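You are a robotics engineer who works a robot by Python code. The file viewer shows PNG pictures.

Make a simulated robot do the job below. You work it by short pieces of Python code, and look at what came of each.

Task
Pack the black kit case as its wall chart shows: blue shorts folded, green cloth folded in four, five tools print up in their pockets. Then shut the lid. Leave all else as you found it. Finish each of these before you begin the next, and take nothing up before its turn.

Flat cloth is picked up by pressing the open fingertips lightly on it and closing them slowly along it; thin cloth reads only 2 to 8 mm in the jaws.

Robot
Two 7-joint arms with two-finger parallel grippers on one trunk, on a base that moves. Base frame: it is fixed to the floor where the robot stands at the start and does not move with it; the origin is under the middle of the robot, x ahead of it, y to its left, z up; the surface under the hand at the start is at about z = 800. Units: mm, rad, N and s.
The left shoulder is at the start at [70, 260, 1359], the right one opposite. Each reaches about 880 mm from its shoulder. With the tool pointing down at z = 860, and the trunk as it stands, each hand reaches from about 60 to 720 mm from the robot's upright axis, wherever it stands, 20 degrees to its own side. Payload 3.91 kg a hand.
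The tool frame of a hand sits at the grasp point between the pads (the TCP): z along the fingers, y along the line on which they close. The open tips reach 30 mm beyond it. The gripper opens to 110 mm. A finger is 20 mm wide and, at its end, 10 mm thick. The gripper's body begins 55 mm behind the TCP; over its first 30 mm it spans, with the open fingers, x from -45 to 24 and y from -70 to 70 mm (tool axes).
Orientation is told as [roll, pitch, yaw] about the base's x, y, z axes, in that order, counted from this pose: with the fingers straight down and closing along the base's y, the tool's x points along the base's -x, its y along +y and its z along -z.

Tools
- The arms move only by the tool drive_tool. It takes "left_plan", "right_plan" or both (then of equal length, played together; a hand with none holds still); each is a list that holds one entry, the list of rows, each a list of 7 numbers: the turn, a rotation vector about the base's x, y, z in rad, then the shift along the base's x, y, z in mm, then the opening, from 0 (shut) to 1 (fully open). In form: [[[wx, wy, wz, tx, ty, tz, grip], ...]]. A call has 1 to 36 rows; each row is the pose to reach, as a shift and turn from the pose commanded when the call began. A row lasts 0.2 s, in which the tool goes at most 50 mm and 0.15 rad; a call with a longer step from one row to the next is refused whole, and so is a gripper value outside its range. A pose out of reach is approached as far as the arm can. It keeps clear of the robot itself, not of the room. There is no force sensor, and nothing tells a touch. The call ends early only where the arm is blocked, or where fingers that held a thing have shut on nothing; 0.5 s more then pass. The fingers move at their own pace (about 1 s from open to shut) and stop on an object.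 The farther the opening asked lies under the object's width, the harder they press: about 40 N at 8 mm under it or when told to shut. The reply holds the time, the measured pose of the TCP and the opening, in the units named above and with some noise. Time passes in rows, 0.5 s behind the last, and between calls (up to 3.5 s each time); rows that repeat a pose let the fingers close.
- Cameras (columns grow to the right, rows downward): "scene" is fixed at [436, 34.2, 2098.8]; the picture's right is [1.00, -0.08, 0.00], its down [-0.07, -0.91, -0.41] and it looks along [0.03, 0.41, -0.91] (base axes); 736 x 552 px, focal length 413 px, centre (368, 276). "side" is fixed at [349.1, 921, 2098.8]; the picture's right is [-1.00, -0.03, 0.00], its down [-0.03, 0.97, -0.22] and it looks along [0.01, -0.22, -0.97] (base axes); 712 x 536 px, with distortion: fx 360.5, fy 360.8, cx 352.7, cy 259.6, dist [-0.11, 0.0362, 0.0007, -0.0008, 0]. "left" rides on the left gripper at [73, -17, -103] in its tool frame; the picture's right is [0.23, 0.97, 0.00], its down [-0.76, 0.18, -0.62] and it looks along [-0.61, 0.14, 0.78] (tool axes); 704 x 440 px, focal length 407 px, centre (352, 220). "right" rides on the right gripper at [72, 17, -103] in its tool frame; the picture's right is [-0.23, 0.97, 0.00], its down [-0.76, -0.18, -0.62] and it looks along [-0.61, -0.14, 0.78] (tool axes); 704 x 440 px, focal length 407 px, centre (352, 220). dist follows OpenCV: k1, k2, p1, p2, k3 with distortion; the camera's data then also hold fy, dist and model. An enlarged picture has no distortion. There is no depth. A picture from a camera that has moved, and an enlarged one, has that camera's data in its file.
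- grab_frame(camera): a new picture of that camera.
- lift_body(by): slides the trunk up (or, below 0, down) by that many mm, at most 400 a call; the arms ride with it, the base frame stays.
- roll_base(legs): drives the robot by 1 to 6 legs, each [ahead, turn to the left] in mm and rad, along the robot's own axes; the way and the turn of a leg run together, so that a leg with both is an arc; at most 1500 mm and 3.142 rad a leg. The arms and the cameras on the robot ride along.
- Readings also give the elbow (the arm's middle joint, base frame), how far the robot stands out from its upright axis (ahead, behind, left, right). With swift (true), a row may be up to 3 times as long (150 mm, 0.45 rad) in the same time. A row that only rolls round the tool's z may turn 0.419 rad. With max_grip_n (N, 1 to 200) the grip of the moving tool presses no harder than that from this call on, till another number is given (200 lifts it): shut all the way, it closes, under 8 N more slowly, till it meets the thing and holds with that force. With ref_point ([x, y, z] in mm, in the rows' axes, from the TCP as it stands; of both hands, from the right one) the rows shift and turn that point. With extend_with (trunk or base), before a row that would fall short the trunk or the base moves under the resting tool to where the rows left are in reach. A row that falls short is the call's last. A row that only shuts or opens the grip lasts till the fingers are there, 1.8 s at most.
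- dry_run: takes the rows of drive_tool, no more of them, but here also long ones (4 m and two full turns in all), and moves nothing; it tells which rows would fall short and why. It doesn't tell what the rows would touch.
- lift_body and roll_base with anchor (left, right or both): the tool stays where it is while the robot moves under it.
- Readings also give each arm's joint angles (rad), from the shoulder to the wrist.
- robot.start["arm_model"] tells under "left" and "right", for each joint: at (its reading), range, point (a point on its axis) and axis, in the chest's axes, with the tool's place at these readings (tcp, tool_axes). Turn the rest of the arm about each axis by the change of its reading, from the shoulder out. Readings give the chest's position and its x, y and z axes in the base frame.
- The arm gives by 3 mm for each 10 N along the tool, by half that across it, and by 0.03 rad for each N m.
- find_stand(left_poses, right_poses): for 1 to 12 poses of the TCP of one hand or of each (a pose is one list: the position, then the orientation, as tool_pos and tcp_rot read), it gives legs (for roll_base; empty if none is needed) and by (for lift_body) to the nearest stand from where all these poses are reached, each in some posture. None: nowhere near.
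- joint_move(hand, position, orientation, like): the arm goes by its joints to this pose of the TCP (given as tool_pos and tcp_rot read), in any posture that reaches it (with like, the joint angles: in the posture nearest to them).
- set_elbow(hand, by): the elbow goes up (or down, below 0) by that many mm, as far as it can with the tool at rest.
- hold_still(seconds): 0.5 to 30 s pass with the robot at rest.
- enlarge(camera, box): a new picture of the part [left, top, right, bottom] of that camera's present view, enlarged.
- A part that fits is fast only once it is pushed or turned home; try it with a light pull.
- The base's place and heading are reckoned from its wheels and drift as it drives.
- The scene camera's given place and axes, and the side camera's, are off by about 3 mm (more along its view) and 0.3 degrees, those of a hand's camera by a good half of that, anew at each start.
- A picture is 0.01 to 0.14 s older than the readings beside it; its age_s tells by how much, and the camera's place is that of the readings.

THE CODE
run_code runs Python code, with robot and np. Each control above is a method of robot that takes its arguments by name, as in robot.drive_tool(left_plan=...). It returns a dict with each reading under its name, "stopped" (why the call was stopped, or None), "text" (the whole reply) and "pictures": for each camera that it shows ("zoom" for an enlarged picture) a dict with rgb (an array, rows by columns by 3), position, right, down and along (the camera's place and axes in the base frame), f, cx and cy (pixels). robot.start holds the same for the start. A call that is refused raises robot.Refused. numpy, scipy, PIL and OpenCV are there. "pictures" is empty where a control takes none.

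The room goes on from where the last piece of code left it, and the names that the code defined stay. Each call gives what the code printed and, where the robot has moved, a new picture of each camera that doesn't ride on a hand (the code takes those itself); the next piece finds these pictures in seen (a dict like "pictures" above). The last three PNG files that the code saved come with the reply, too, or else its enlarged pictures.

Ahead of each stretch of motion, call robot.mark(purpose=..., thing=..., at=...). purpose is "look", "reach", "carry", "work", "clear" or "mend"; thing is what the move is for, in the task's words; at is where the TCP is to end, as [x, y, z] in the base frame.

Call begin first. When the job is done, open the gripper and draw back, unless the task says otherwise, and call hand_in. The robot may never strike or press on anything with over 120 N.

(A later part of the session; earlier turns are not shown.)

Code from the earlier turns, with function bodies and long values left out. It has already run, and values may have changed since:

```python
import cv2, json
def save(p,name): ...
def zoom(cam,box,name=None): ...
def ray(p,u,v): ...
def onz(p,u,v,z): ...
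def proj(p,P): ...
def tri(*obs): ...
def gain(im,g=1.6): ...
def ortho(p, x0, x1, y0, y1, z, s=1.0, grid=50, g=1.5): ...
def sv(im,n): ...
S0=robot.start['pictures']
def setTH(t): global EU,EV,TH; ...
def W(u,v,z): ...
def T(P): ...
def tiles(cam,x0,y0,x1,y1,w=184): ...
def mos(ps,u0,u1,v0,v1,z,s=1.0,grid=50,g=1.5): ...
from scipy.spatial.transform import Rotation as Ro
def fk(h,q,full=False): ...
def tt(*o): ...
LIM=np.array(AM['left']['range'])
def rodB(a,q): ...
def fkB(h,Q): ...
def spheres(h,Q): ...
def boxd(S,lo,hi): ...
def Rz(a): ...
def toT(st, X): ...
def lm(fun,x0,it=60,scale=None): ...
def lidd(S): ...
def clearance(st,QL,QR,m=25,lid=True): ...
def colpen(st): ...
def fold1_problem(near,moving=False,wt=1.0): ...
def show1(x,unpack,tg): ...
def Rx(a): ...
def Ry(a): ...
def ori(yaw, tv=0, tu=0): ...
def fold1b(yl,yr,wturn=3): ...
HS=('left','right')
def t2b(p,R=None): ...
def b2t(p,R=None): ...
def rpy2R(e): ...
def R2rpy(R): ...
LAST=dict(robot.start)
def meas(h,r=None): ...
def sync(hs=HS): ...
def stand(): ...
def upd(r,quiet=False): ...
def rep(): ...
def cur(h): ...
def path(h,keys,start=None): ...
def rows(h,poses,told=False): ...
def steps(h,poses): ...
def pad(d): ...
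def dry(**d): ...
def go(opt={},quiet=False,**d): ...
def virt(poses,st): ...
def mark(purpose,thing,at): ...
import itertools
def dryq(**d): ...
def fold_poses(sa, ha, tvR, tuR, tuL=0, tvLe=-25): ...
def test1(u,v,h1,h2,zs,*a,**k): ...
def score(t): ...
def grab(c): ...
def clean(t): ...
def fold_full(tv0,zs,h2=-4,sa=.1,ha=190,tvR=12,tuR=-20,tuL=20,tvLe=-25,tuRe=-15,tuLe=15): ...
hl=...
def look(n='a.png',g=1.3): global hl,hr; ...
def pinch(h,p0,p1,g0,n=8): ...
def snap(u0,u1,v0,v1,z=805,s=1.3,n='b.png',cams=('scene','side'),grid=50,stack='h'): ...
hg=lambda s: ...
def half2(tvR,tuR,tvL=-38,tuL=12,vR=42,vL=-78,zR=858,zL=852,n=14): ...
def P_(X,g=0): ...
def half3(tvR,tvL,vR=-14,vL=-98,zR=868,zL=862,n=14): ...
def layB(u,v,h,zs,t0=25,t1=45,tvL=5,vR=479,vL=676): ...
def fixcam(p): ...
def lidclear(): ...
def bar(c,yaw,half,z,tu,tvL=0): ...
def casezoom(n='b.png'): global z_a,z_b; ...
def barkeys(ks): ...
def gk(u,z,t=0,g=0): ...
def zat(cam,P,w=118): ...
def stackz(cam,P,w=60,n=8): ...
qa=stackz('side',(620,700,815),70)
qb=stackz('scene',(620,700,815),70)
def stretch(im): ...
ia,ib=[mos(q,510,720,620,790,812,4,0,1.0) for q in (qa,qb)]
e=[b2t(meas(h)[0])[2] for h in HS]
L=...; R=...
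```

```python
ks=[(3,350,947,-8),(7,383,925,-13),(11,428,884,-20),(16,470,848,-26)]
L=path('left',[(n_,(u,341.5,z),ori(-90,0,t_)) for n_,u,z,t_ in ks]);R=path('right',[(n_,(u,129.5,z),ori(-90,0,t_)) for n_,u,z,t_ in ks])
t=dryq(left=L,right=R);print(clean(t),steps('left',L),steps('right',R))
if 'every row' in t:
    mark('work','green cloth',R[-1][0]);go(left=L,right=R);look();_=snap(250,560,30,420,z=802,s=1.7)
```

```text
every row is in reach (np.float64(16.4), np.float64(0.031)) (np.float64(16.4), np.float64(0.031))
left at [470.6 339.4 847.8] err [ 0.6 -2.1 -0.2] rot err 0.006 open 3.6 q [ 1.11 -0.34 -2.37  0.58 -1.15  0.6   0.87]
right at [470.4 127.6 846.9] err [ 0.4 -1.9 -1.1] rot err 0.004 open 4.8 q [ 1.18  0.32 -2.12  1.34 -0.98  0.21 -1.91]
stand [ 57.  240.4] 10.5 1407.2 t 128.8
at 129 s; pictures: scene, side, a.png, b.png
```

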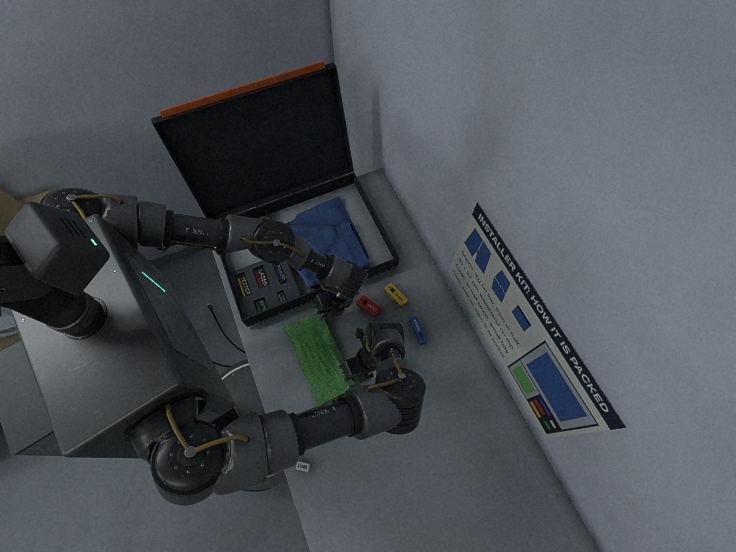

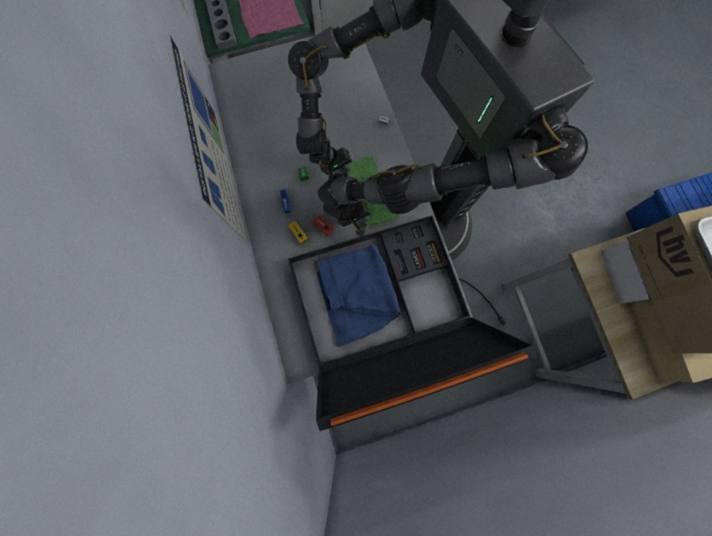

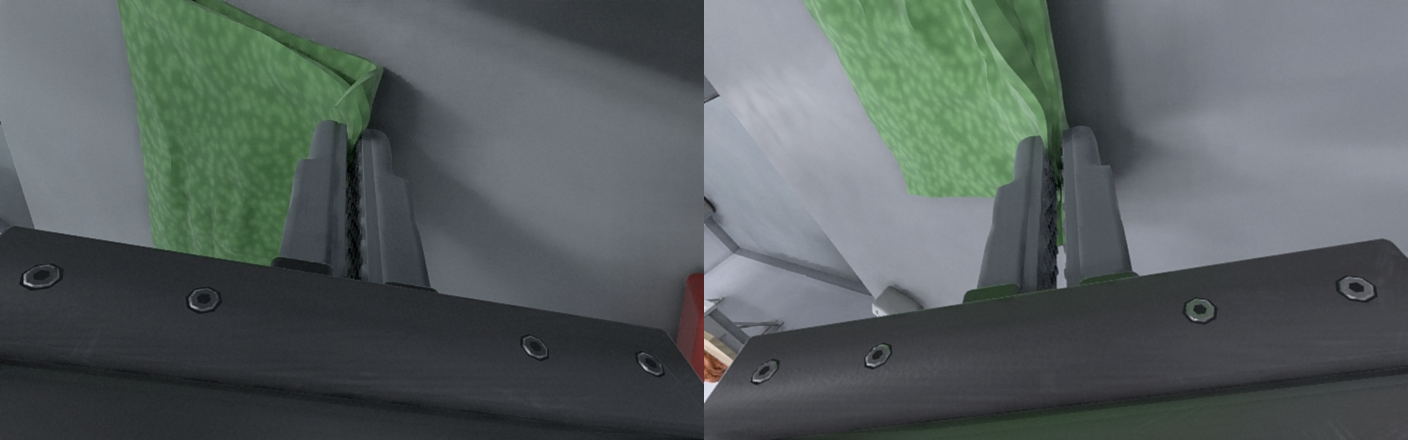

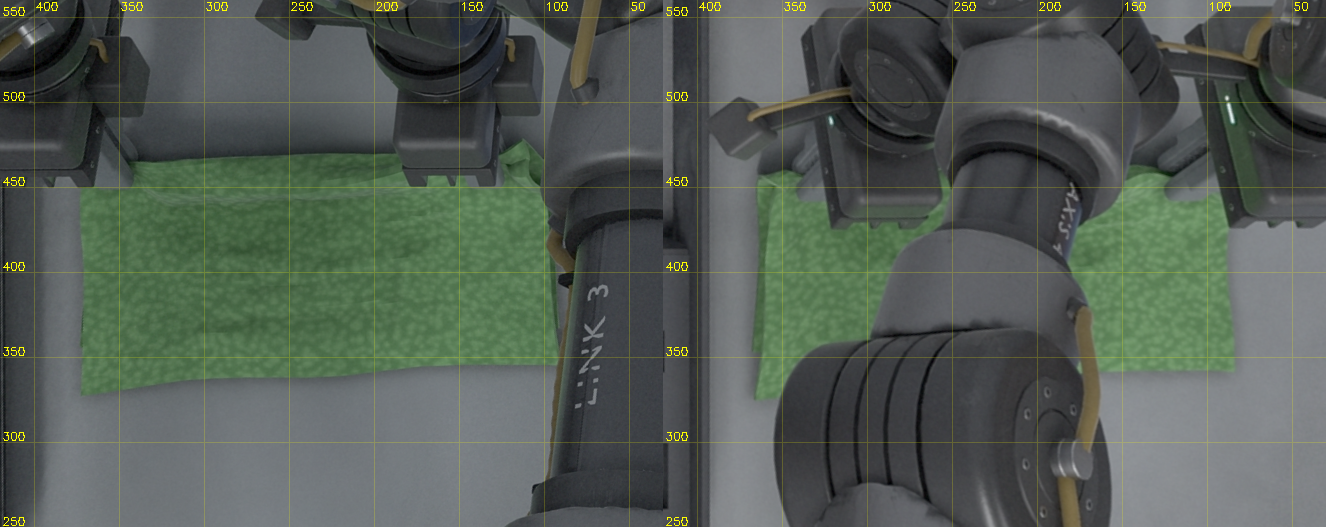

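```python
pl,pr=cur('left')[0],cur('right')[0]
L=path('left',[(3,pl+[3,0,3],None,44),(6,(470,335,895),ori(-92,0,-16),56),(17,(412,232,915),ori(-180),62)])
R=path('right',[(3,pr+[3,0,3],None,44),(6,(478,122,895),ori(-90,0,-18),56),(17,(480,-40,965),ori(-90),60)])
t=dryq(left=L,right=R);print(clean(t),steps('left',L),steps('right',R))
if 'every row' in t:
    mark('clear','green cloth',L[5][0]);go(left=L[:6],right=R[:6],quiet=True)
    mark('reach','green cloth',L[-1][0]);go(left=L[6:],right=R[6:]);look()
    zz=snap(280,540,50,420,z=803,s=1.9)
    sv(mos(fixcam(hl),280,540,50,420,803,2.5,20,1.2),'c.png')
```

```text
every row is in reach (np.float64(20.1), np.float64(0.141)) (np.float64(23.6), np.float64(0.047))
left at [411.4 229.9 915.2] err [-0.6 -2.1  0.2] rot err 0.006 open 61.9 q [ 1.25 -0.29 -2.06  1.46 -1.15 -0.26  0.01]
right at [480.4 -41.6 964.3] err [ 0.4 -1.6 -0.7] rot err 0.005 open 58.6 q [ 1.43  0.94 -2.15  2.08 -0.98 -0.39 -1.9 ]
stand [ 57.  240.4] 10.5 1407.4 t 134.2
at 134 s; pictures: scene, side, a.png, b.png, c.png
```

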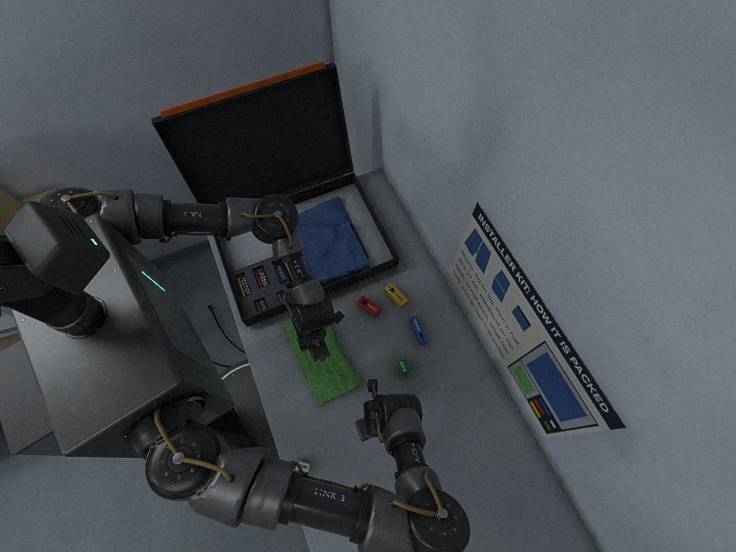

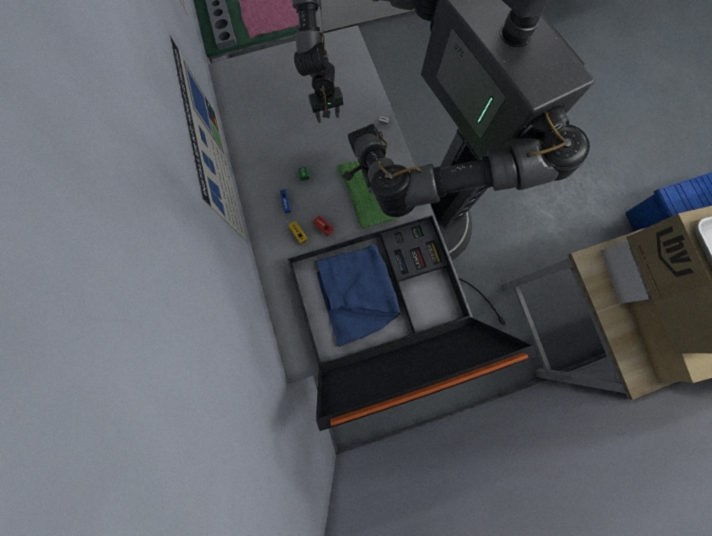

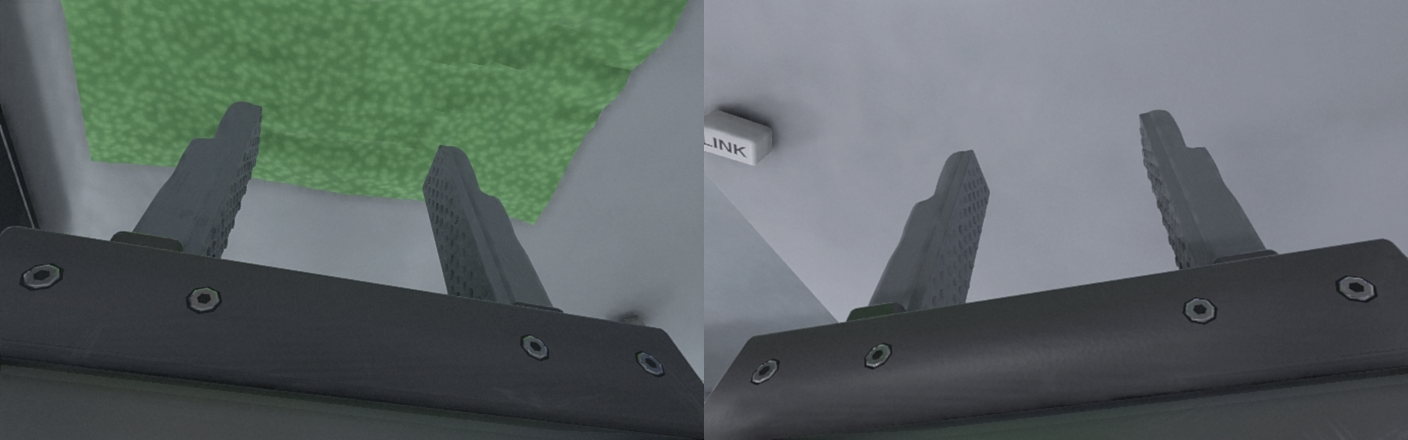

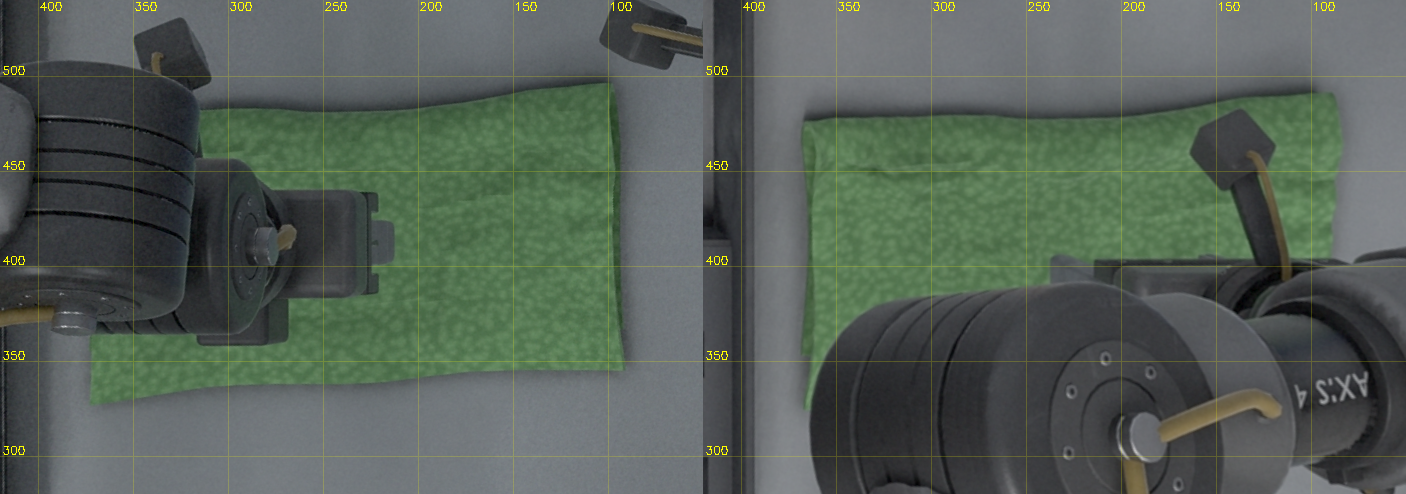

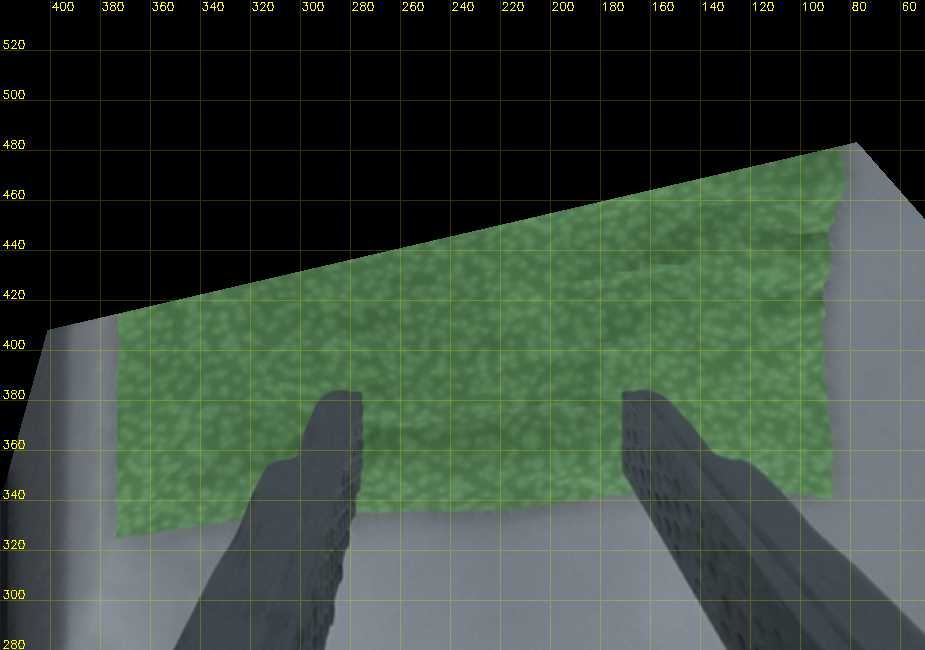

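```python
mark('reach','green cloth',(410,226,832))
L=path('left',[(4,(410,226.5,850),ori(-177),62),(7,(410,226.5,832.3))])
go(left=L)
mark('work','green cloth',(410,226,975))
e=b2t(meas('left')[0])[2]-832.3;zc=832.3-(2.6-e);print(e,zc)
go(left=pinch('left',(410,226.5,zc),(410,226.5,zc),62,8));look('c.png')
if LAST['left_opening']>2:
    L=path('left',[(3,(410,226.5,852)),(10,(410,226.5,975))]);t=dryq(left=L);print(clean(t))
    if 'every row' in t:
        go(left=L);look()
        z_a=zat('scene',(410,226,880),90);z_b=zat('side',(410,226,880),90);sv(np.hstack([gain(z_a['rgb'],1.6)[:530],gain(z_b['rgb'],1.6)[:530]]),'b.png')
```

```text
left at [409.3 224.  834.7] err [-0.7 -2.5  2.4] rot err 0.005 open 61.9 q [ 1.02 -0.29 -2.06  1.18 -1.08 -0.37 -0.2 ]
right at [480.  -41.9 964.5] err [-0.  -1.9 -0.5] rot err 0.005 open 58.6 q [ 1.43  0.94 -2.15  2.09 -0.98 -0.39 -1.9 ]
stand [ 57.  240.4] 10.5 1407.1 t 135.8
2.400000000000091 832.1
left at [409.7 223.9 834.4] err [-0.3 -2.6  2.3] rot err 0.007 open 8.0 q [ 1.02 -0.3  -2.06  1.16 -1.09 -0.36 -0.21]
right at [479.6 -41.9 964.4] err [-0.4 -1.9 -0.6] rot err 0.005 open 58.6 q [ 1.43  0.94 -2.15  2.09 -0.98 -0.39 -1.9 ]
stand [ 57.  240.4] 10.5 1407.0 t 140.2
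every row is in reach
left at [409.4 225.  975.5] err [-0.6 -1.5  0.5] rot err 0.005 open 7.8 q [ 1.34 -0.28 -1.95  1.6  -1.26 -0.23  0.18]
right at [479.8 -42.2 964.2] err [-0.2 -2.2 -0.8] rot err 0.005 open 58.6 q [ 1.43  0.94 -2.15  2.08 -0.98 -0.39 -1.9 ]
stand [ 57.  240.4] 10.5 1408.2 t 143.2
at 145 s; pictures: scene, side, c.png, a.png, b.png
```

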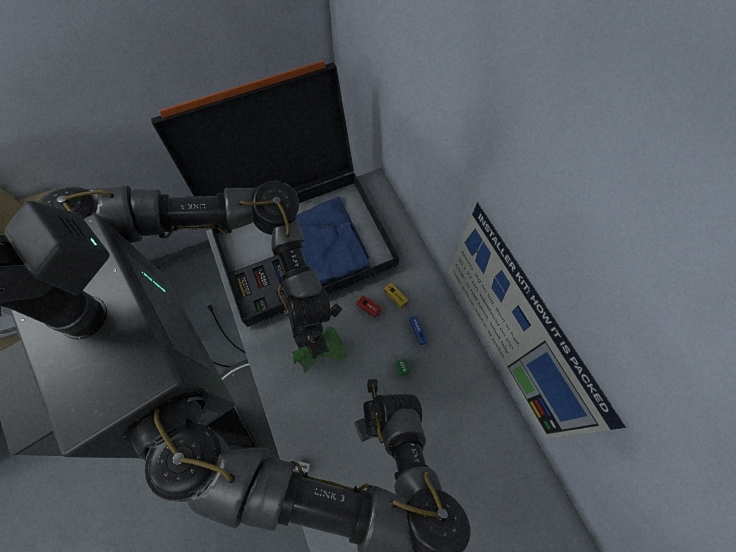

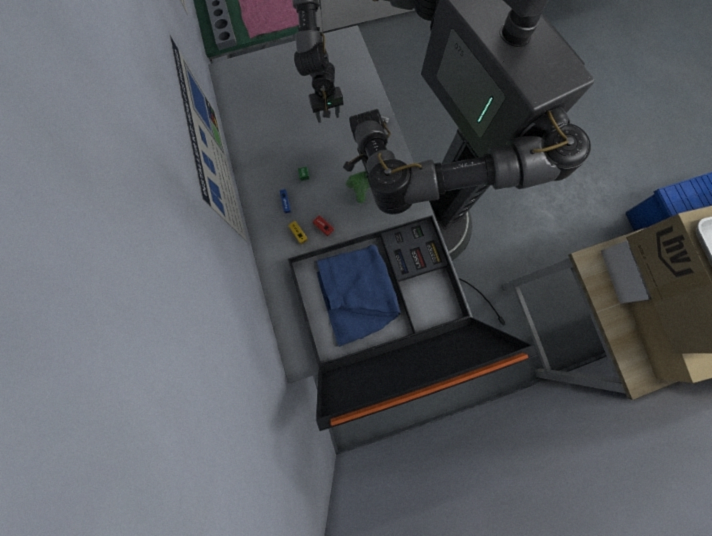

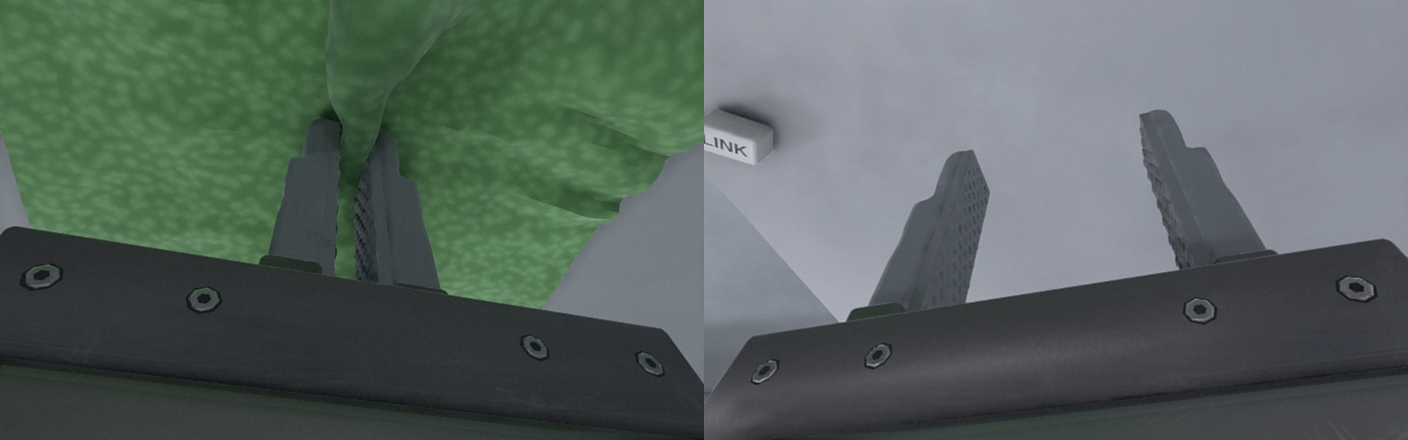

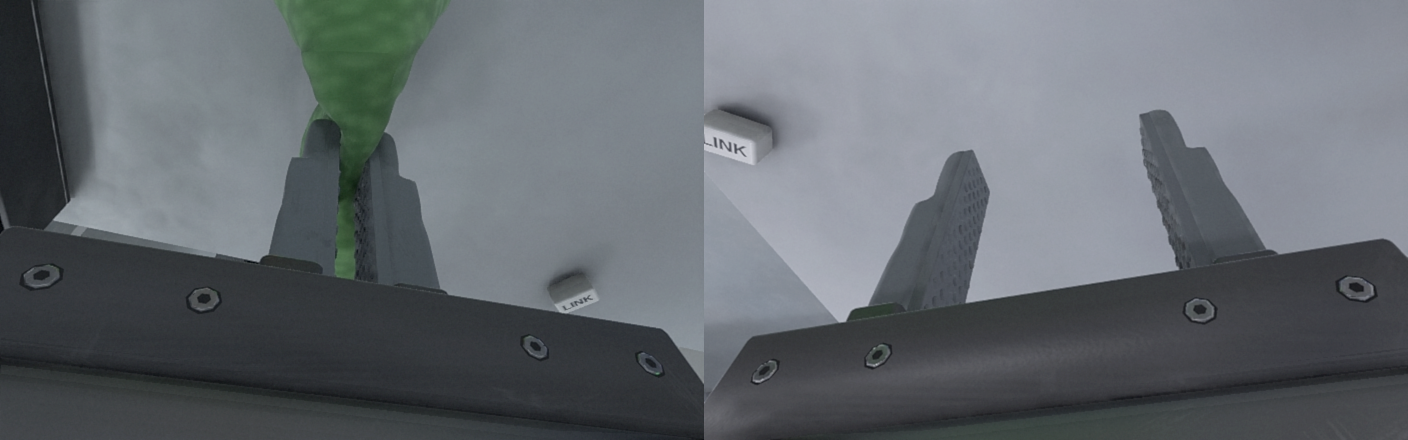

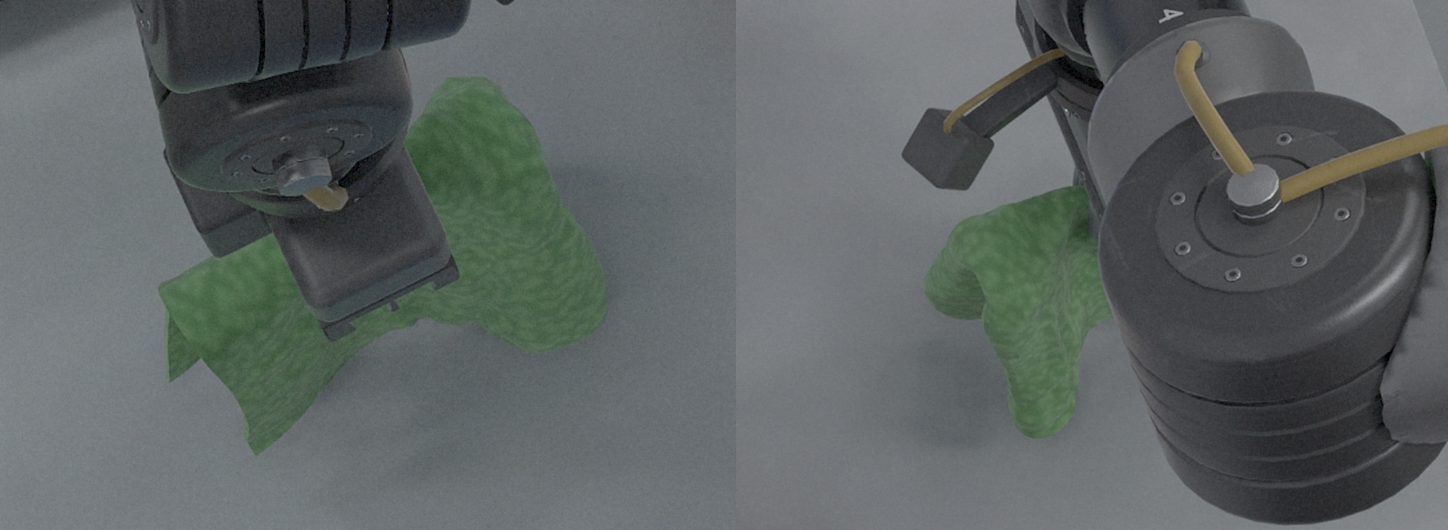

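```python
s=stand()
def baykeys(yb,vb=696): return [((165,vb-20,1030),ori(yb)),((160,vb,962),ori(yb)),((265,vb,950),ori(yb,0,-10)),((335,vb,868),ori(yb,0,-22)),((383,vb,846),ori(yb,0,-25)),((400,vb,900),ori(yb,0,-25))]
for h,zs,yb in itertools.product((25,39),(1407,1330),(-90,-270)):
    B=np.array([s[0],s[1],np.radians(h),zs])
    first=[(np.array([400,330,1040.]),ori(-177+(yb+177)*.3),0)]
    print(h,zs,yb,clean(dryq(left=first+virt(P_(baykeys(yb)),B))))
```

```text
25 1407 -90 every row is in reach
25 1407 -270 every row is in reach
25 1330 -90 left hand would fall short: row 2, 3 (row 2: joint 3, 4 at its end (1 is at the shoulder); short by 141.0 mm and 0.332 rad; another posture of the arm reaches the last pose)
25 1330 -270 left hand would fall short: row 2, 3 (row 2: joint 3, 4 at its end (1 is at the shoulder); short by 142.0 mm and 0.576 rad; another posture of the arm reaches the last pose)
39 1407 -90 left hand would fall short: row 6, 7 (row 6: joint 3 at its end (1 is at the shoulder); short by 33.0 mm and 0.035 rad; another posture of the arm reaches the last pose)
39 1407 -270 left hand would fall short: row 6, 7 (row 6: joint 3 at its end (1 is at the shoulder); short by 32.0 mm and 0.035 rad; another posture of the arm reaches the last pose)
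39 1330 -90 left hand would fall short: row 6 (row 6: joint 3 at its end (1 is at the shoulder); short by 4.0 mm and 0.0 rad; another posture of the arm reaches the last pose)
39 1330 -270 left hand would fall short: row 6 (row 6: joint 3, 7 at its end (1 is at the shoulder); short by 4.0 mm and 0.0 rad; another posture of the arm reaches the last pose)
at 145 s; pictures: scene, side
```

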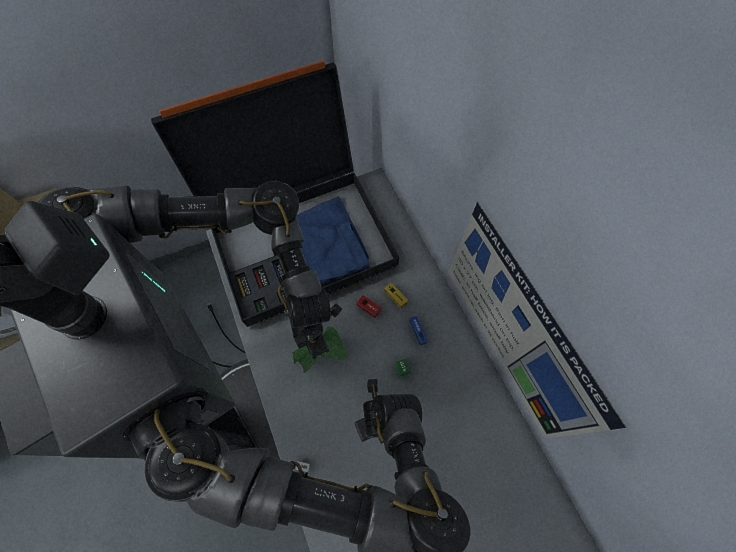

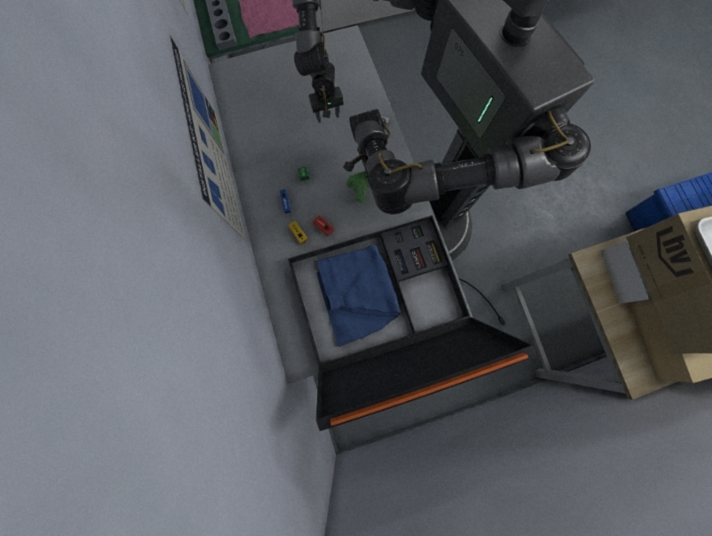

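```python
B=np.array([s[0],s[1],np.radians(41),1325])
ks=[((160,696,962),ori(-270)),((265,696,950),ori(-270,0,-10)),((335,696,868),ori(-270,0,-20)),((382,696,846),ori(-270,0,-20)),((395,696,900),ori(-270,0,-20))]
t=clean(dryq(left=[(np.array([400,330,1040.]),ori(-205),0)]+virt(P_(ks),B)));print(t)
if 'every row' in t:
    mark('carry','green cloth',(160,696,1044))
    go(left=path('left',[(4,(405,245,1044),ori(-188))]),right=path('right',[(4,(490,-50,1030))]),quiet=True)
    r=robot.roll_base(legs=[[0,float(np.radians(30.5))]]);upd(r,True);sync();rep()
    L=path('left',[(16,(160,694,1044),ori(-270))]);t=dryq(left=L);print(clean(t),steps('left',L))
    if 'every row' in t:
        go(left=L[:11]);lidclear();hmid=grab('left');look()
```

```text
every row is in reach
left at [ 354.2  421.4 1044.1] err [0. 0. 0.] rot err 0.000 open 7.8 q [ 1.53 -0.24 -1.9   1.81 -1.27 -0.11  0.15]
right at [ 578.6  211.9 1029.7] err [0. 0. 0.] rot err 0.000 open 58.6 q [ 1.62  1.   -2.15  2.19 -1.11 -0.27 -1.83]
stand [ 55.9 240.4] 41.8 1408.2 t 149.1
every row is in reach (np.float64(20.9), np.float64(0.123))
left at [ 220.2  608.1 1044.4] err [-0.5 -0.7  0.4] rot err 0.005 open 7.6 q [ 1.62  0.35 -2.09  2.25 -1.14 -0.26 -1.43]
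right at [ 578.3  211.7 1029.8] err [-0.3 -0.2  0.1] rot err 0.000 open 58.6 q [ 1.62  1.   -2.15  2.19 -1.1  -0.27 -1.83]
stand [ 55.9 240.4] 41.8 1408.4 t 152.1
lid clearance {'left': (125, 3, array([ 140.,  803., 1411.])), 'right': (523, 11, array([ 655.,   17., 1403.]))}
at 153 s; pictures: scene, side, a.png
```

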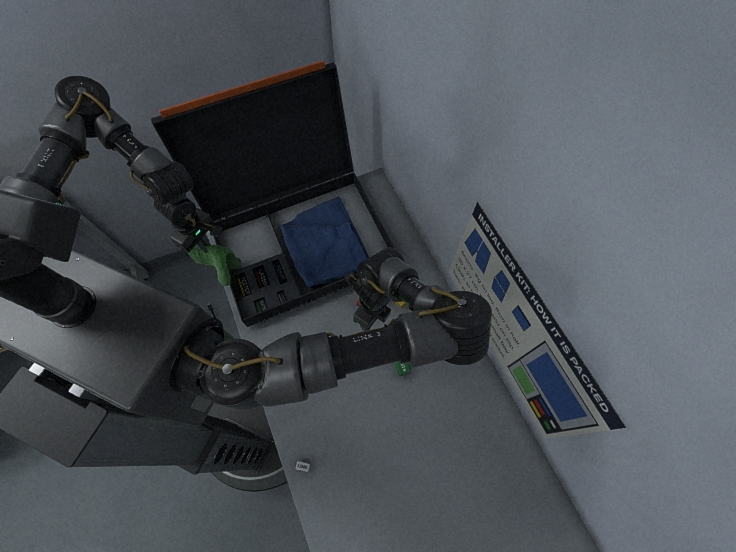

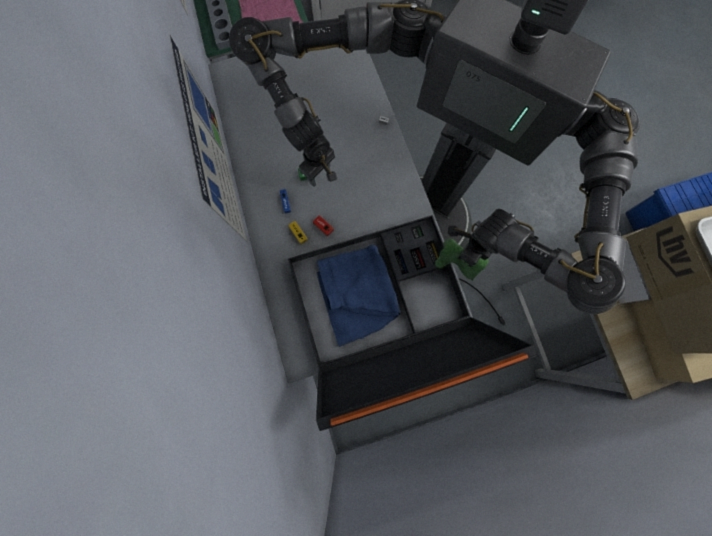

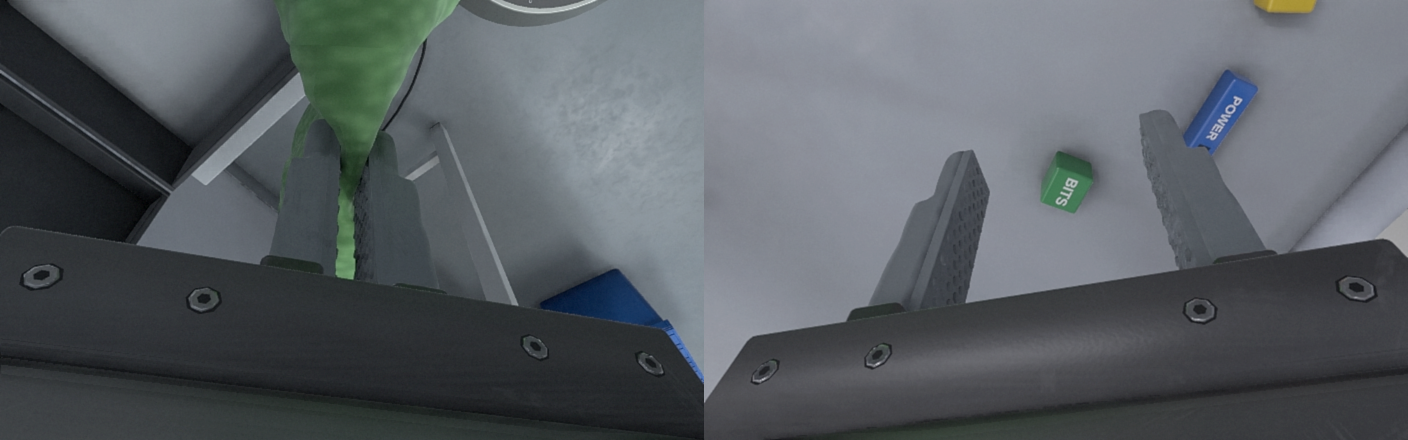

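```python
print('case corner',T(onz(fixcam(hl),171,191,880)).round(1),T(onz(fixcam(hl),206,184,800)).round(1))
def predict(h,poses,st=None,q=None):
    st=stand() if st is None else st;q=np.array(LAST[h+'_joint angles'],float) if q is None else q.copy();out=[]
    for p,R_,g in poses:
        M=Rz(st[2]).T;pc=M@(p-np.array([st[0],st[1],st[3]]));Rc=M@R_
        for it in range(30):
            P,Rt,pts,axs=fk(h,q,True);e=np.r_[(pc-P)/300,Ro.from_matrix(Rc@Rt.T).as_rotvec()]
            if np.linalg.norm(e)<1e-3:break
            J=np.vstack([np.cross(axs,P-pts).T/300,axs.T]);w=np.clip(np.minimum(q-LIM[:,0],LIM[:,1]-q)/.4,.05,1)
            q=np.clip(q+w*((J*w).T@np.linalg.solve((J*w)@(J*w).T+1e-4*np.eye(6),e))*.7,LIM[:,0],LIM[:,1])
        _,_,S,r=spheres(h,q);ST=toT(st,S);d=lidd(ST)-r;out.append((round(float(d.min())),int(d.argmin()),tuple(ST[3].round())))
    return out,q
Lr=L[11:];o1,q1=predict('left',Lr);print(o1[-1])
st=stand();st[3]-=84
LAY=path('left',[(7,(262,696,952),ori(-270,0,-8)),(14,(335,696,870),ori(-270,0,-19)),(19,(380,696,846),ori(-270,0,-20))],start=(np.array([160,694,960.]),ori(-270),0))
o2,_=predict('left',LAY,st,q1);print([o2[i] for i in range(0,19,3)])
mark('carry','green cloth',(160,694,960));go(left=Lr,quiet=True)
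r=robot.lift_body(by=-84.0);upd(r,True);sync();rep();lidclear();look()
z_a=zat('scene',(200,690,880),100);z_b=zat('side',(200,690,880),100);sv(np.hstack([gain(z_a['rgb'],1.6)[:530],gain(z_b['rgb'],1.6)[:530]]),'b.png')
```

```text
case corner [232.8 789.  880. ] [200.9 823.8 800. ]
(113, 10, (np.float64(22.0), np.float64(850.0), np.float64(1417.0)))
[(87, 10, (np.float64(40.0), np.float64(845.0), np.float64(1335.0))), (85, 10, (np.float64(88.0), np.float64(828.0), np.float64(1337.0))), (82, 3, (np.float64(129.0), np.float64(807.0), np.float64(1334.0))), (73, 10, (np.float64(173.0), np.float64(776.0), np.float64(1311.0))), (60, 10, (np.float64(215.0), np.float64(732.0), np.float64(1273.0))), (53, 10, (np.float64(243.0), np.float64(688.0), np.float64(1247.0))), (50, 10, (np.float64(263.0), np.float64(639.0), np.float64(1219.0)))]
left at [159.4 693.4 960.1] err [0. 0. 0.] rot err 0.000 open 6.5 q [ 1.67  0.68 -2.17  2.26 -1.09 -0.27 -2.38]
right at [578.4 211.1 946.4] err [0. 0. 0.] rot err 0.000 open 58.6 q [ 1.62  1.   -2.15  2.19 -1.11 -0.27 -1.83]
stand [ 55.9 240.4] 41.8 1323.9 t 157.0
lid clearance {'left': (90, 10, array([  24.,  851., 1336.])), 'right': (501, 11, array([ 655.,   17., 1319.]))}
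at 159 s; pictures: scene, side, a.png, b.png
```

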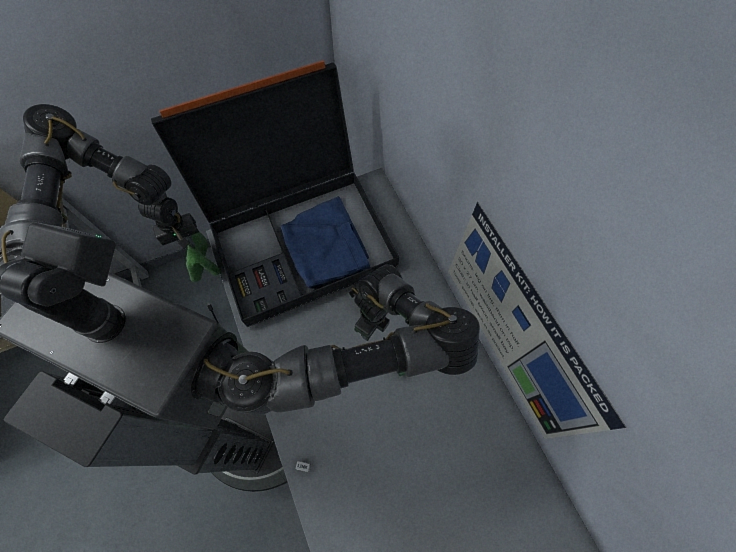

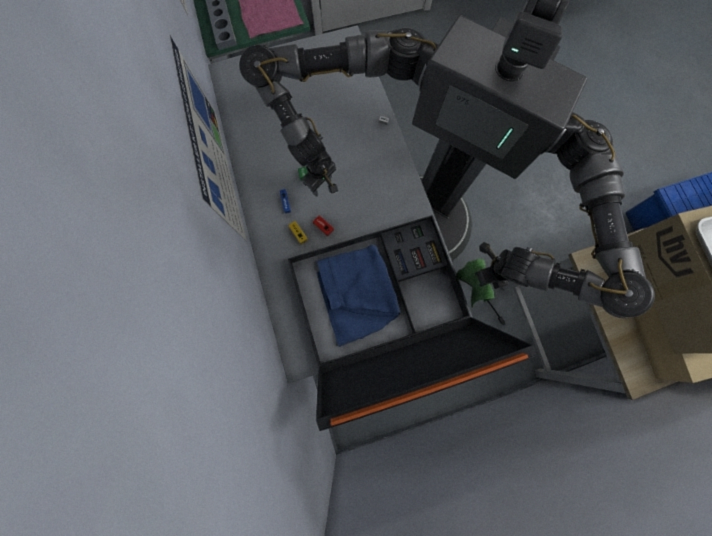

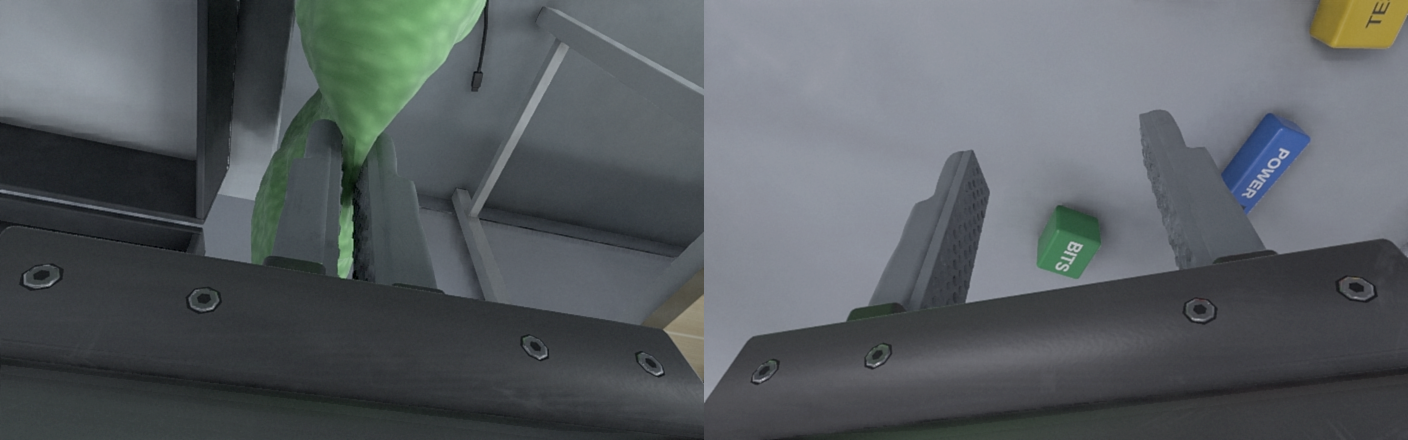

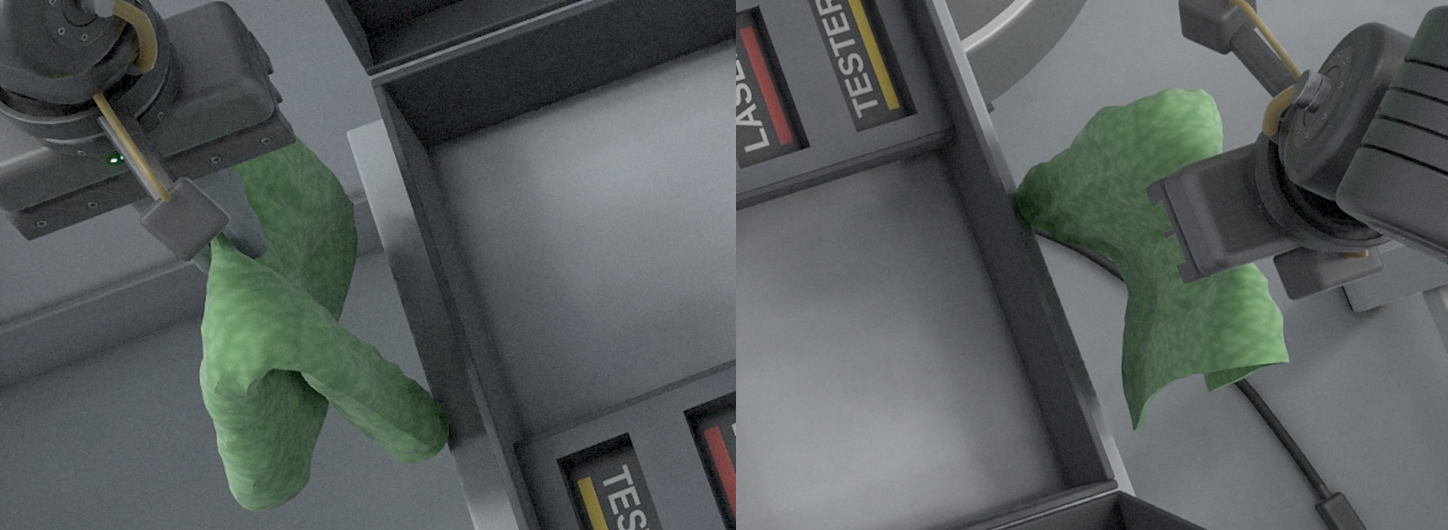

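```python
print('case corner',T(onz(fixcam(hl),204,220,880)).round(1),'floor corner',T(onz(fixcam(hl),196,160,805)).round(1),'table corner',T(onz(fixcam(hl),253,200,800)).round(1))
print('lead tube',tt((z_a,430,440),(z_b,1025-736,200)))
print('rear tube',tt((z_a,265,505),(z_b,1120-736,112)))
print('apex crease side',tt((z_a,215,385),(z_b,1195-736,95)))
print('gripper led',T(onz(z_b,1137-736,428,815)).round(),T(onz(z_b,1288-736,362,930)).round())
```

```text
case corner [226.5 783.  880. ] floor corner [253.  793.3 805. ] table corner [210.4 823.6 800. ]
lead tube (array([192. , 640.9, 810.1]), [2.8, 2.8])
rear tube (array([130.3, 616.3, 843.7]), [11.4, 11.4])
apex crease side (array([138.3, 628.3, 937.2]), [2.6, 2.6])
gripper led [185. 770. 815.] [145. 761. 930.]
at 159 s; pictures: none, as the robot has not moved
```

```python
LAY=path('left',[(7,(262,693,950),ori(-270,0,-8)),(14,(335,693,872),ori(-270,0,-19)),(20,(382,693,847),ori(-270,0,-20))])
t=dryq(left=LAY);print(clean(t),steps('left',LAY))
def bayzoom():
    global z_a,z_b
    z_a=zat('scene',(320,690,830),90);z_b=zat('side',(320,690,830),90);sv(np.hstack([gain(z_a['rgb'],1.6)[:530],gain(z_b['rgb'],1.6)[:530]]),'b.png')
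if 'every row' in t:
    mark('carry','green cloth',LAY[-1][0]);go(left=LAY[:13]);lidclear();look();bayzoom()
```

```text
every row is in reach (np.float64(17.8), np.float64(0.027))
left at [326.4 692.5 880.6] err [ 0.5 -0.5  0.2] rot err 0.003 open 6.5 q [ 1.48  0.08 -2.21  1.28 -1.19  0.24 -2.65]
right at [578.7 211.6 945.6] err [ 0.3  0.5 -0.8] rot err 0.000 open 58.6 q [ 1.62  1.   -2.15  2.19 -1.1  -0.27 -1.83]
stand [ 55.9 240.4] 41.8 1324.2 t 161.7
lid clearance {'left': (62, 10, array([ 216.,  735., 1273.])), 'right': (500, 11, array([ 654.,   17., 1319.]))}
at 162 s; pictures: scene, side, a.png, b.png
```

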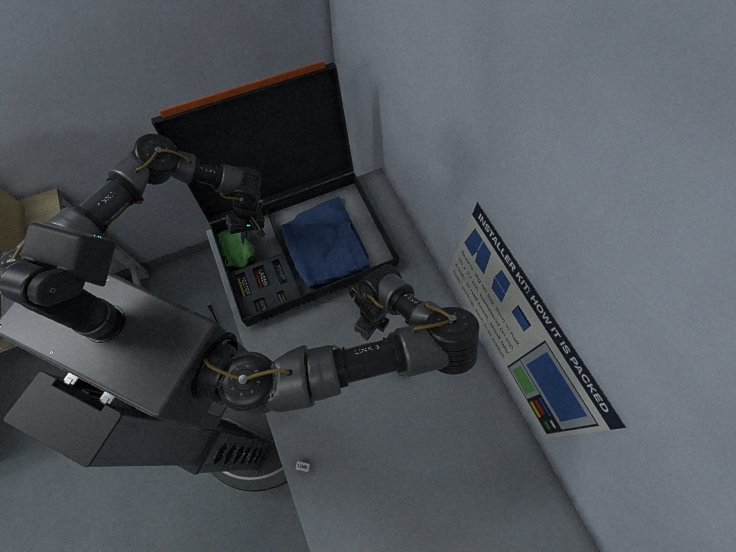

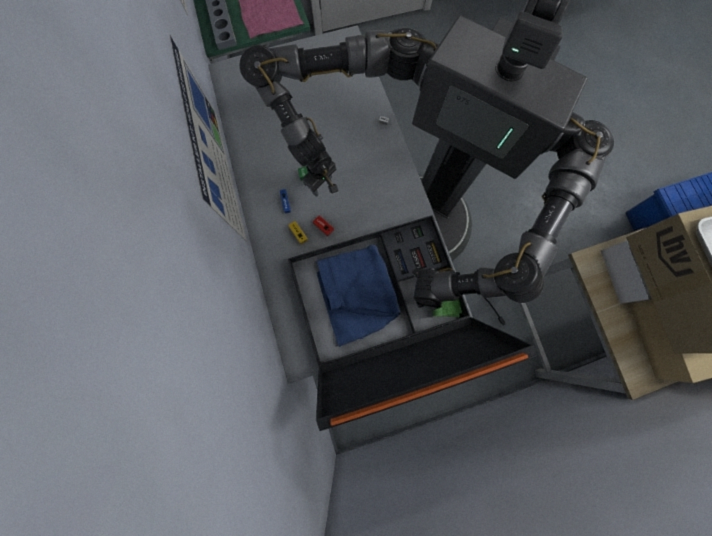

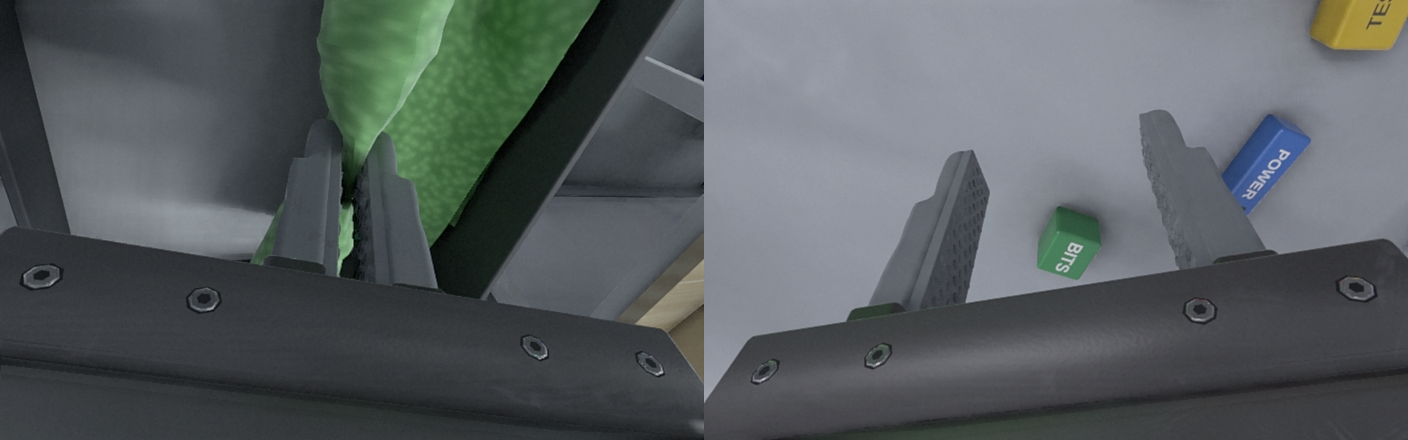

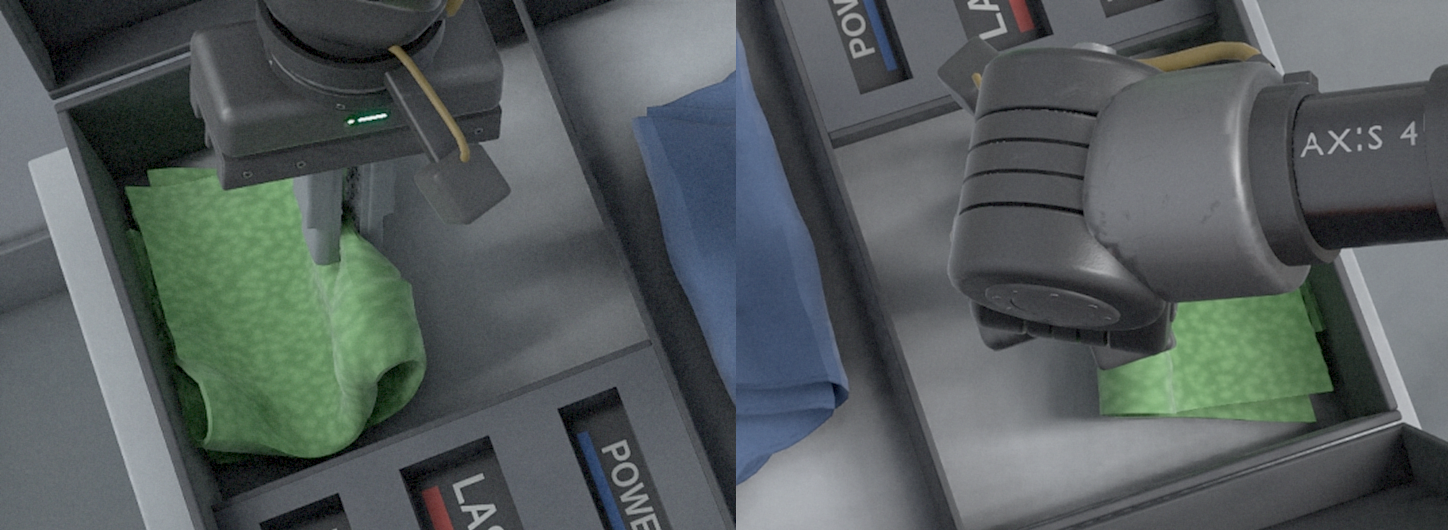

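```python
LAY=path('left',[(4,(358,696,858),ori(-270,0,-20)),(8,(382,698,848),ori(-270,0,-21))])
t=dryq(left=LAY);print(clean(t),steps('left',LAY))
if 'every row' in t: go(left=LAY);lidclear();look();bayzoom()
```

```text
every row is in reach (np.float64(11.2), np.float64(0.011))
left at [383.  697.8 848.3] err [ 1.  -0.2  0.3] rot err 0.007 open 6.5 q [ 1.34 -0.24 -2.5   0.62 -1.21  0.62 -2.91]
right at [578.6 211.4 945.6] err [ 0.2  0.3 -0.8] rot err 0.000 open 58.6 q [ 1.62  1.   -2.15  2.19 -1.1  -0.27 -1.83]
stand [ 55.9 240.4] 41.8 1324.2 t 163.9
lid clearance {'left': (48, 10, array([ 269.,  630., 1216.])), 'right': (500, 11, array([ 654.,   17., 1319.]))}
at 164 s; pictures: scene, side, a.png, b.png
```

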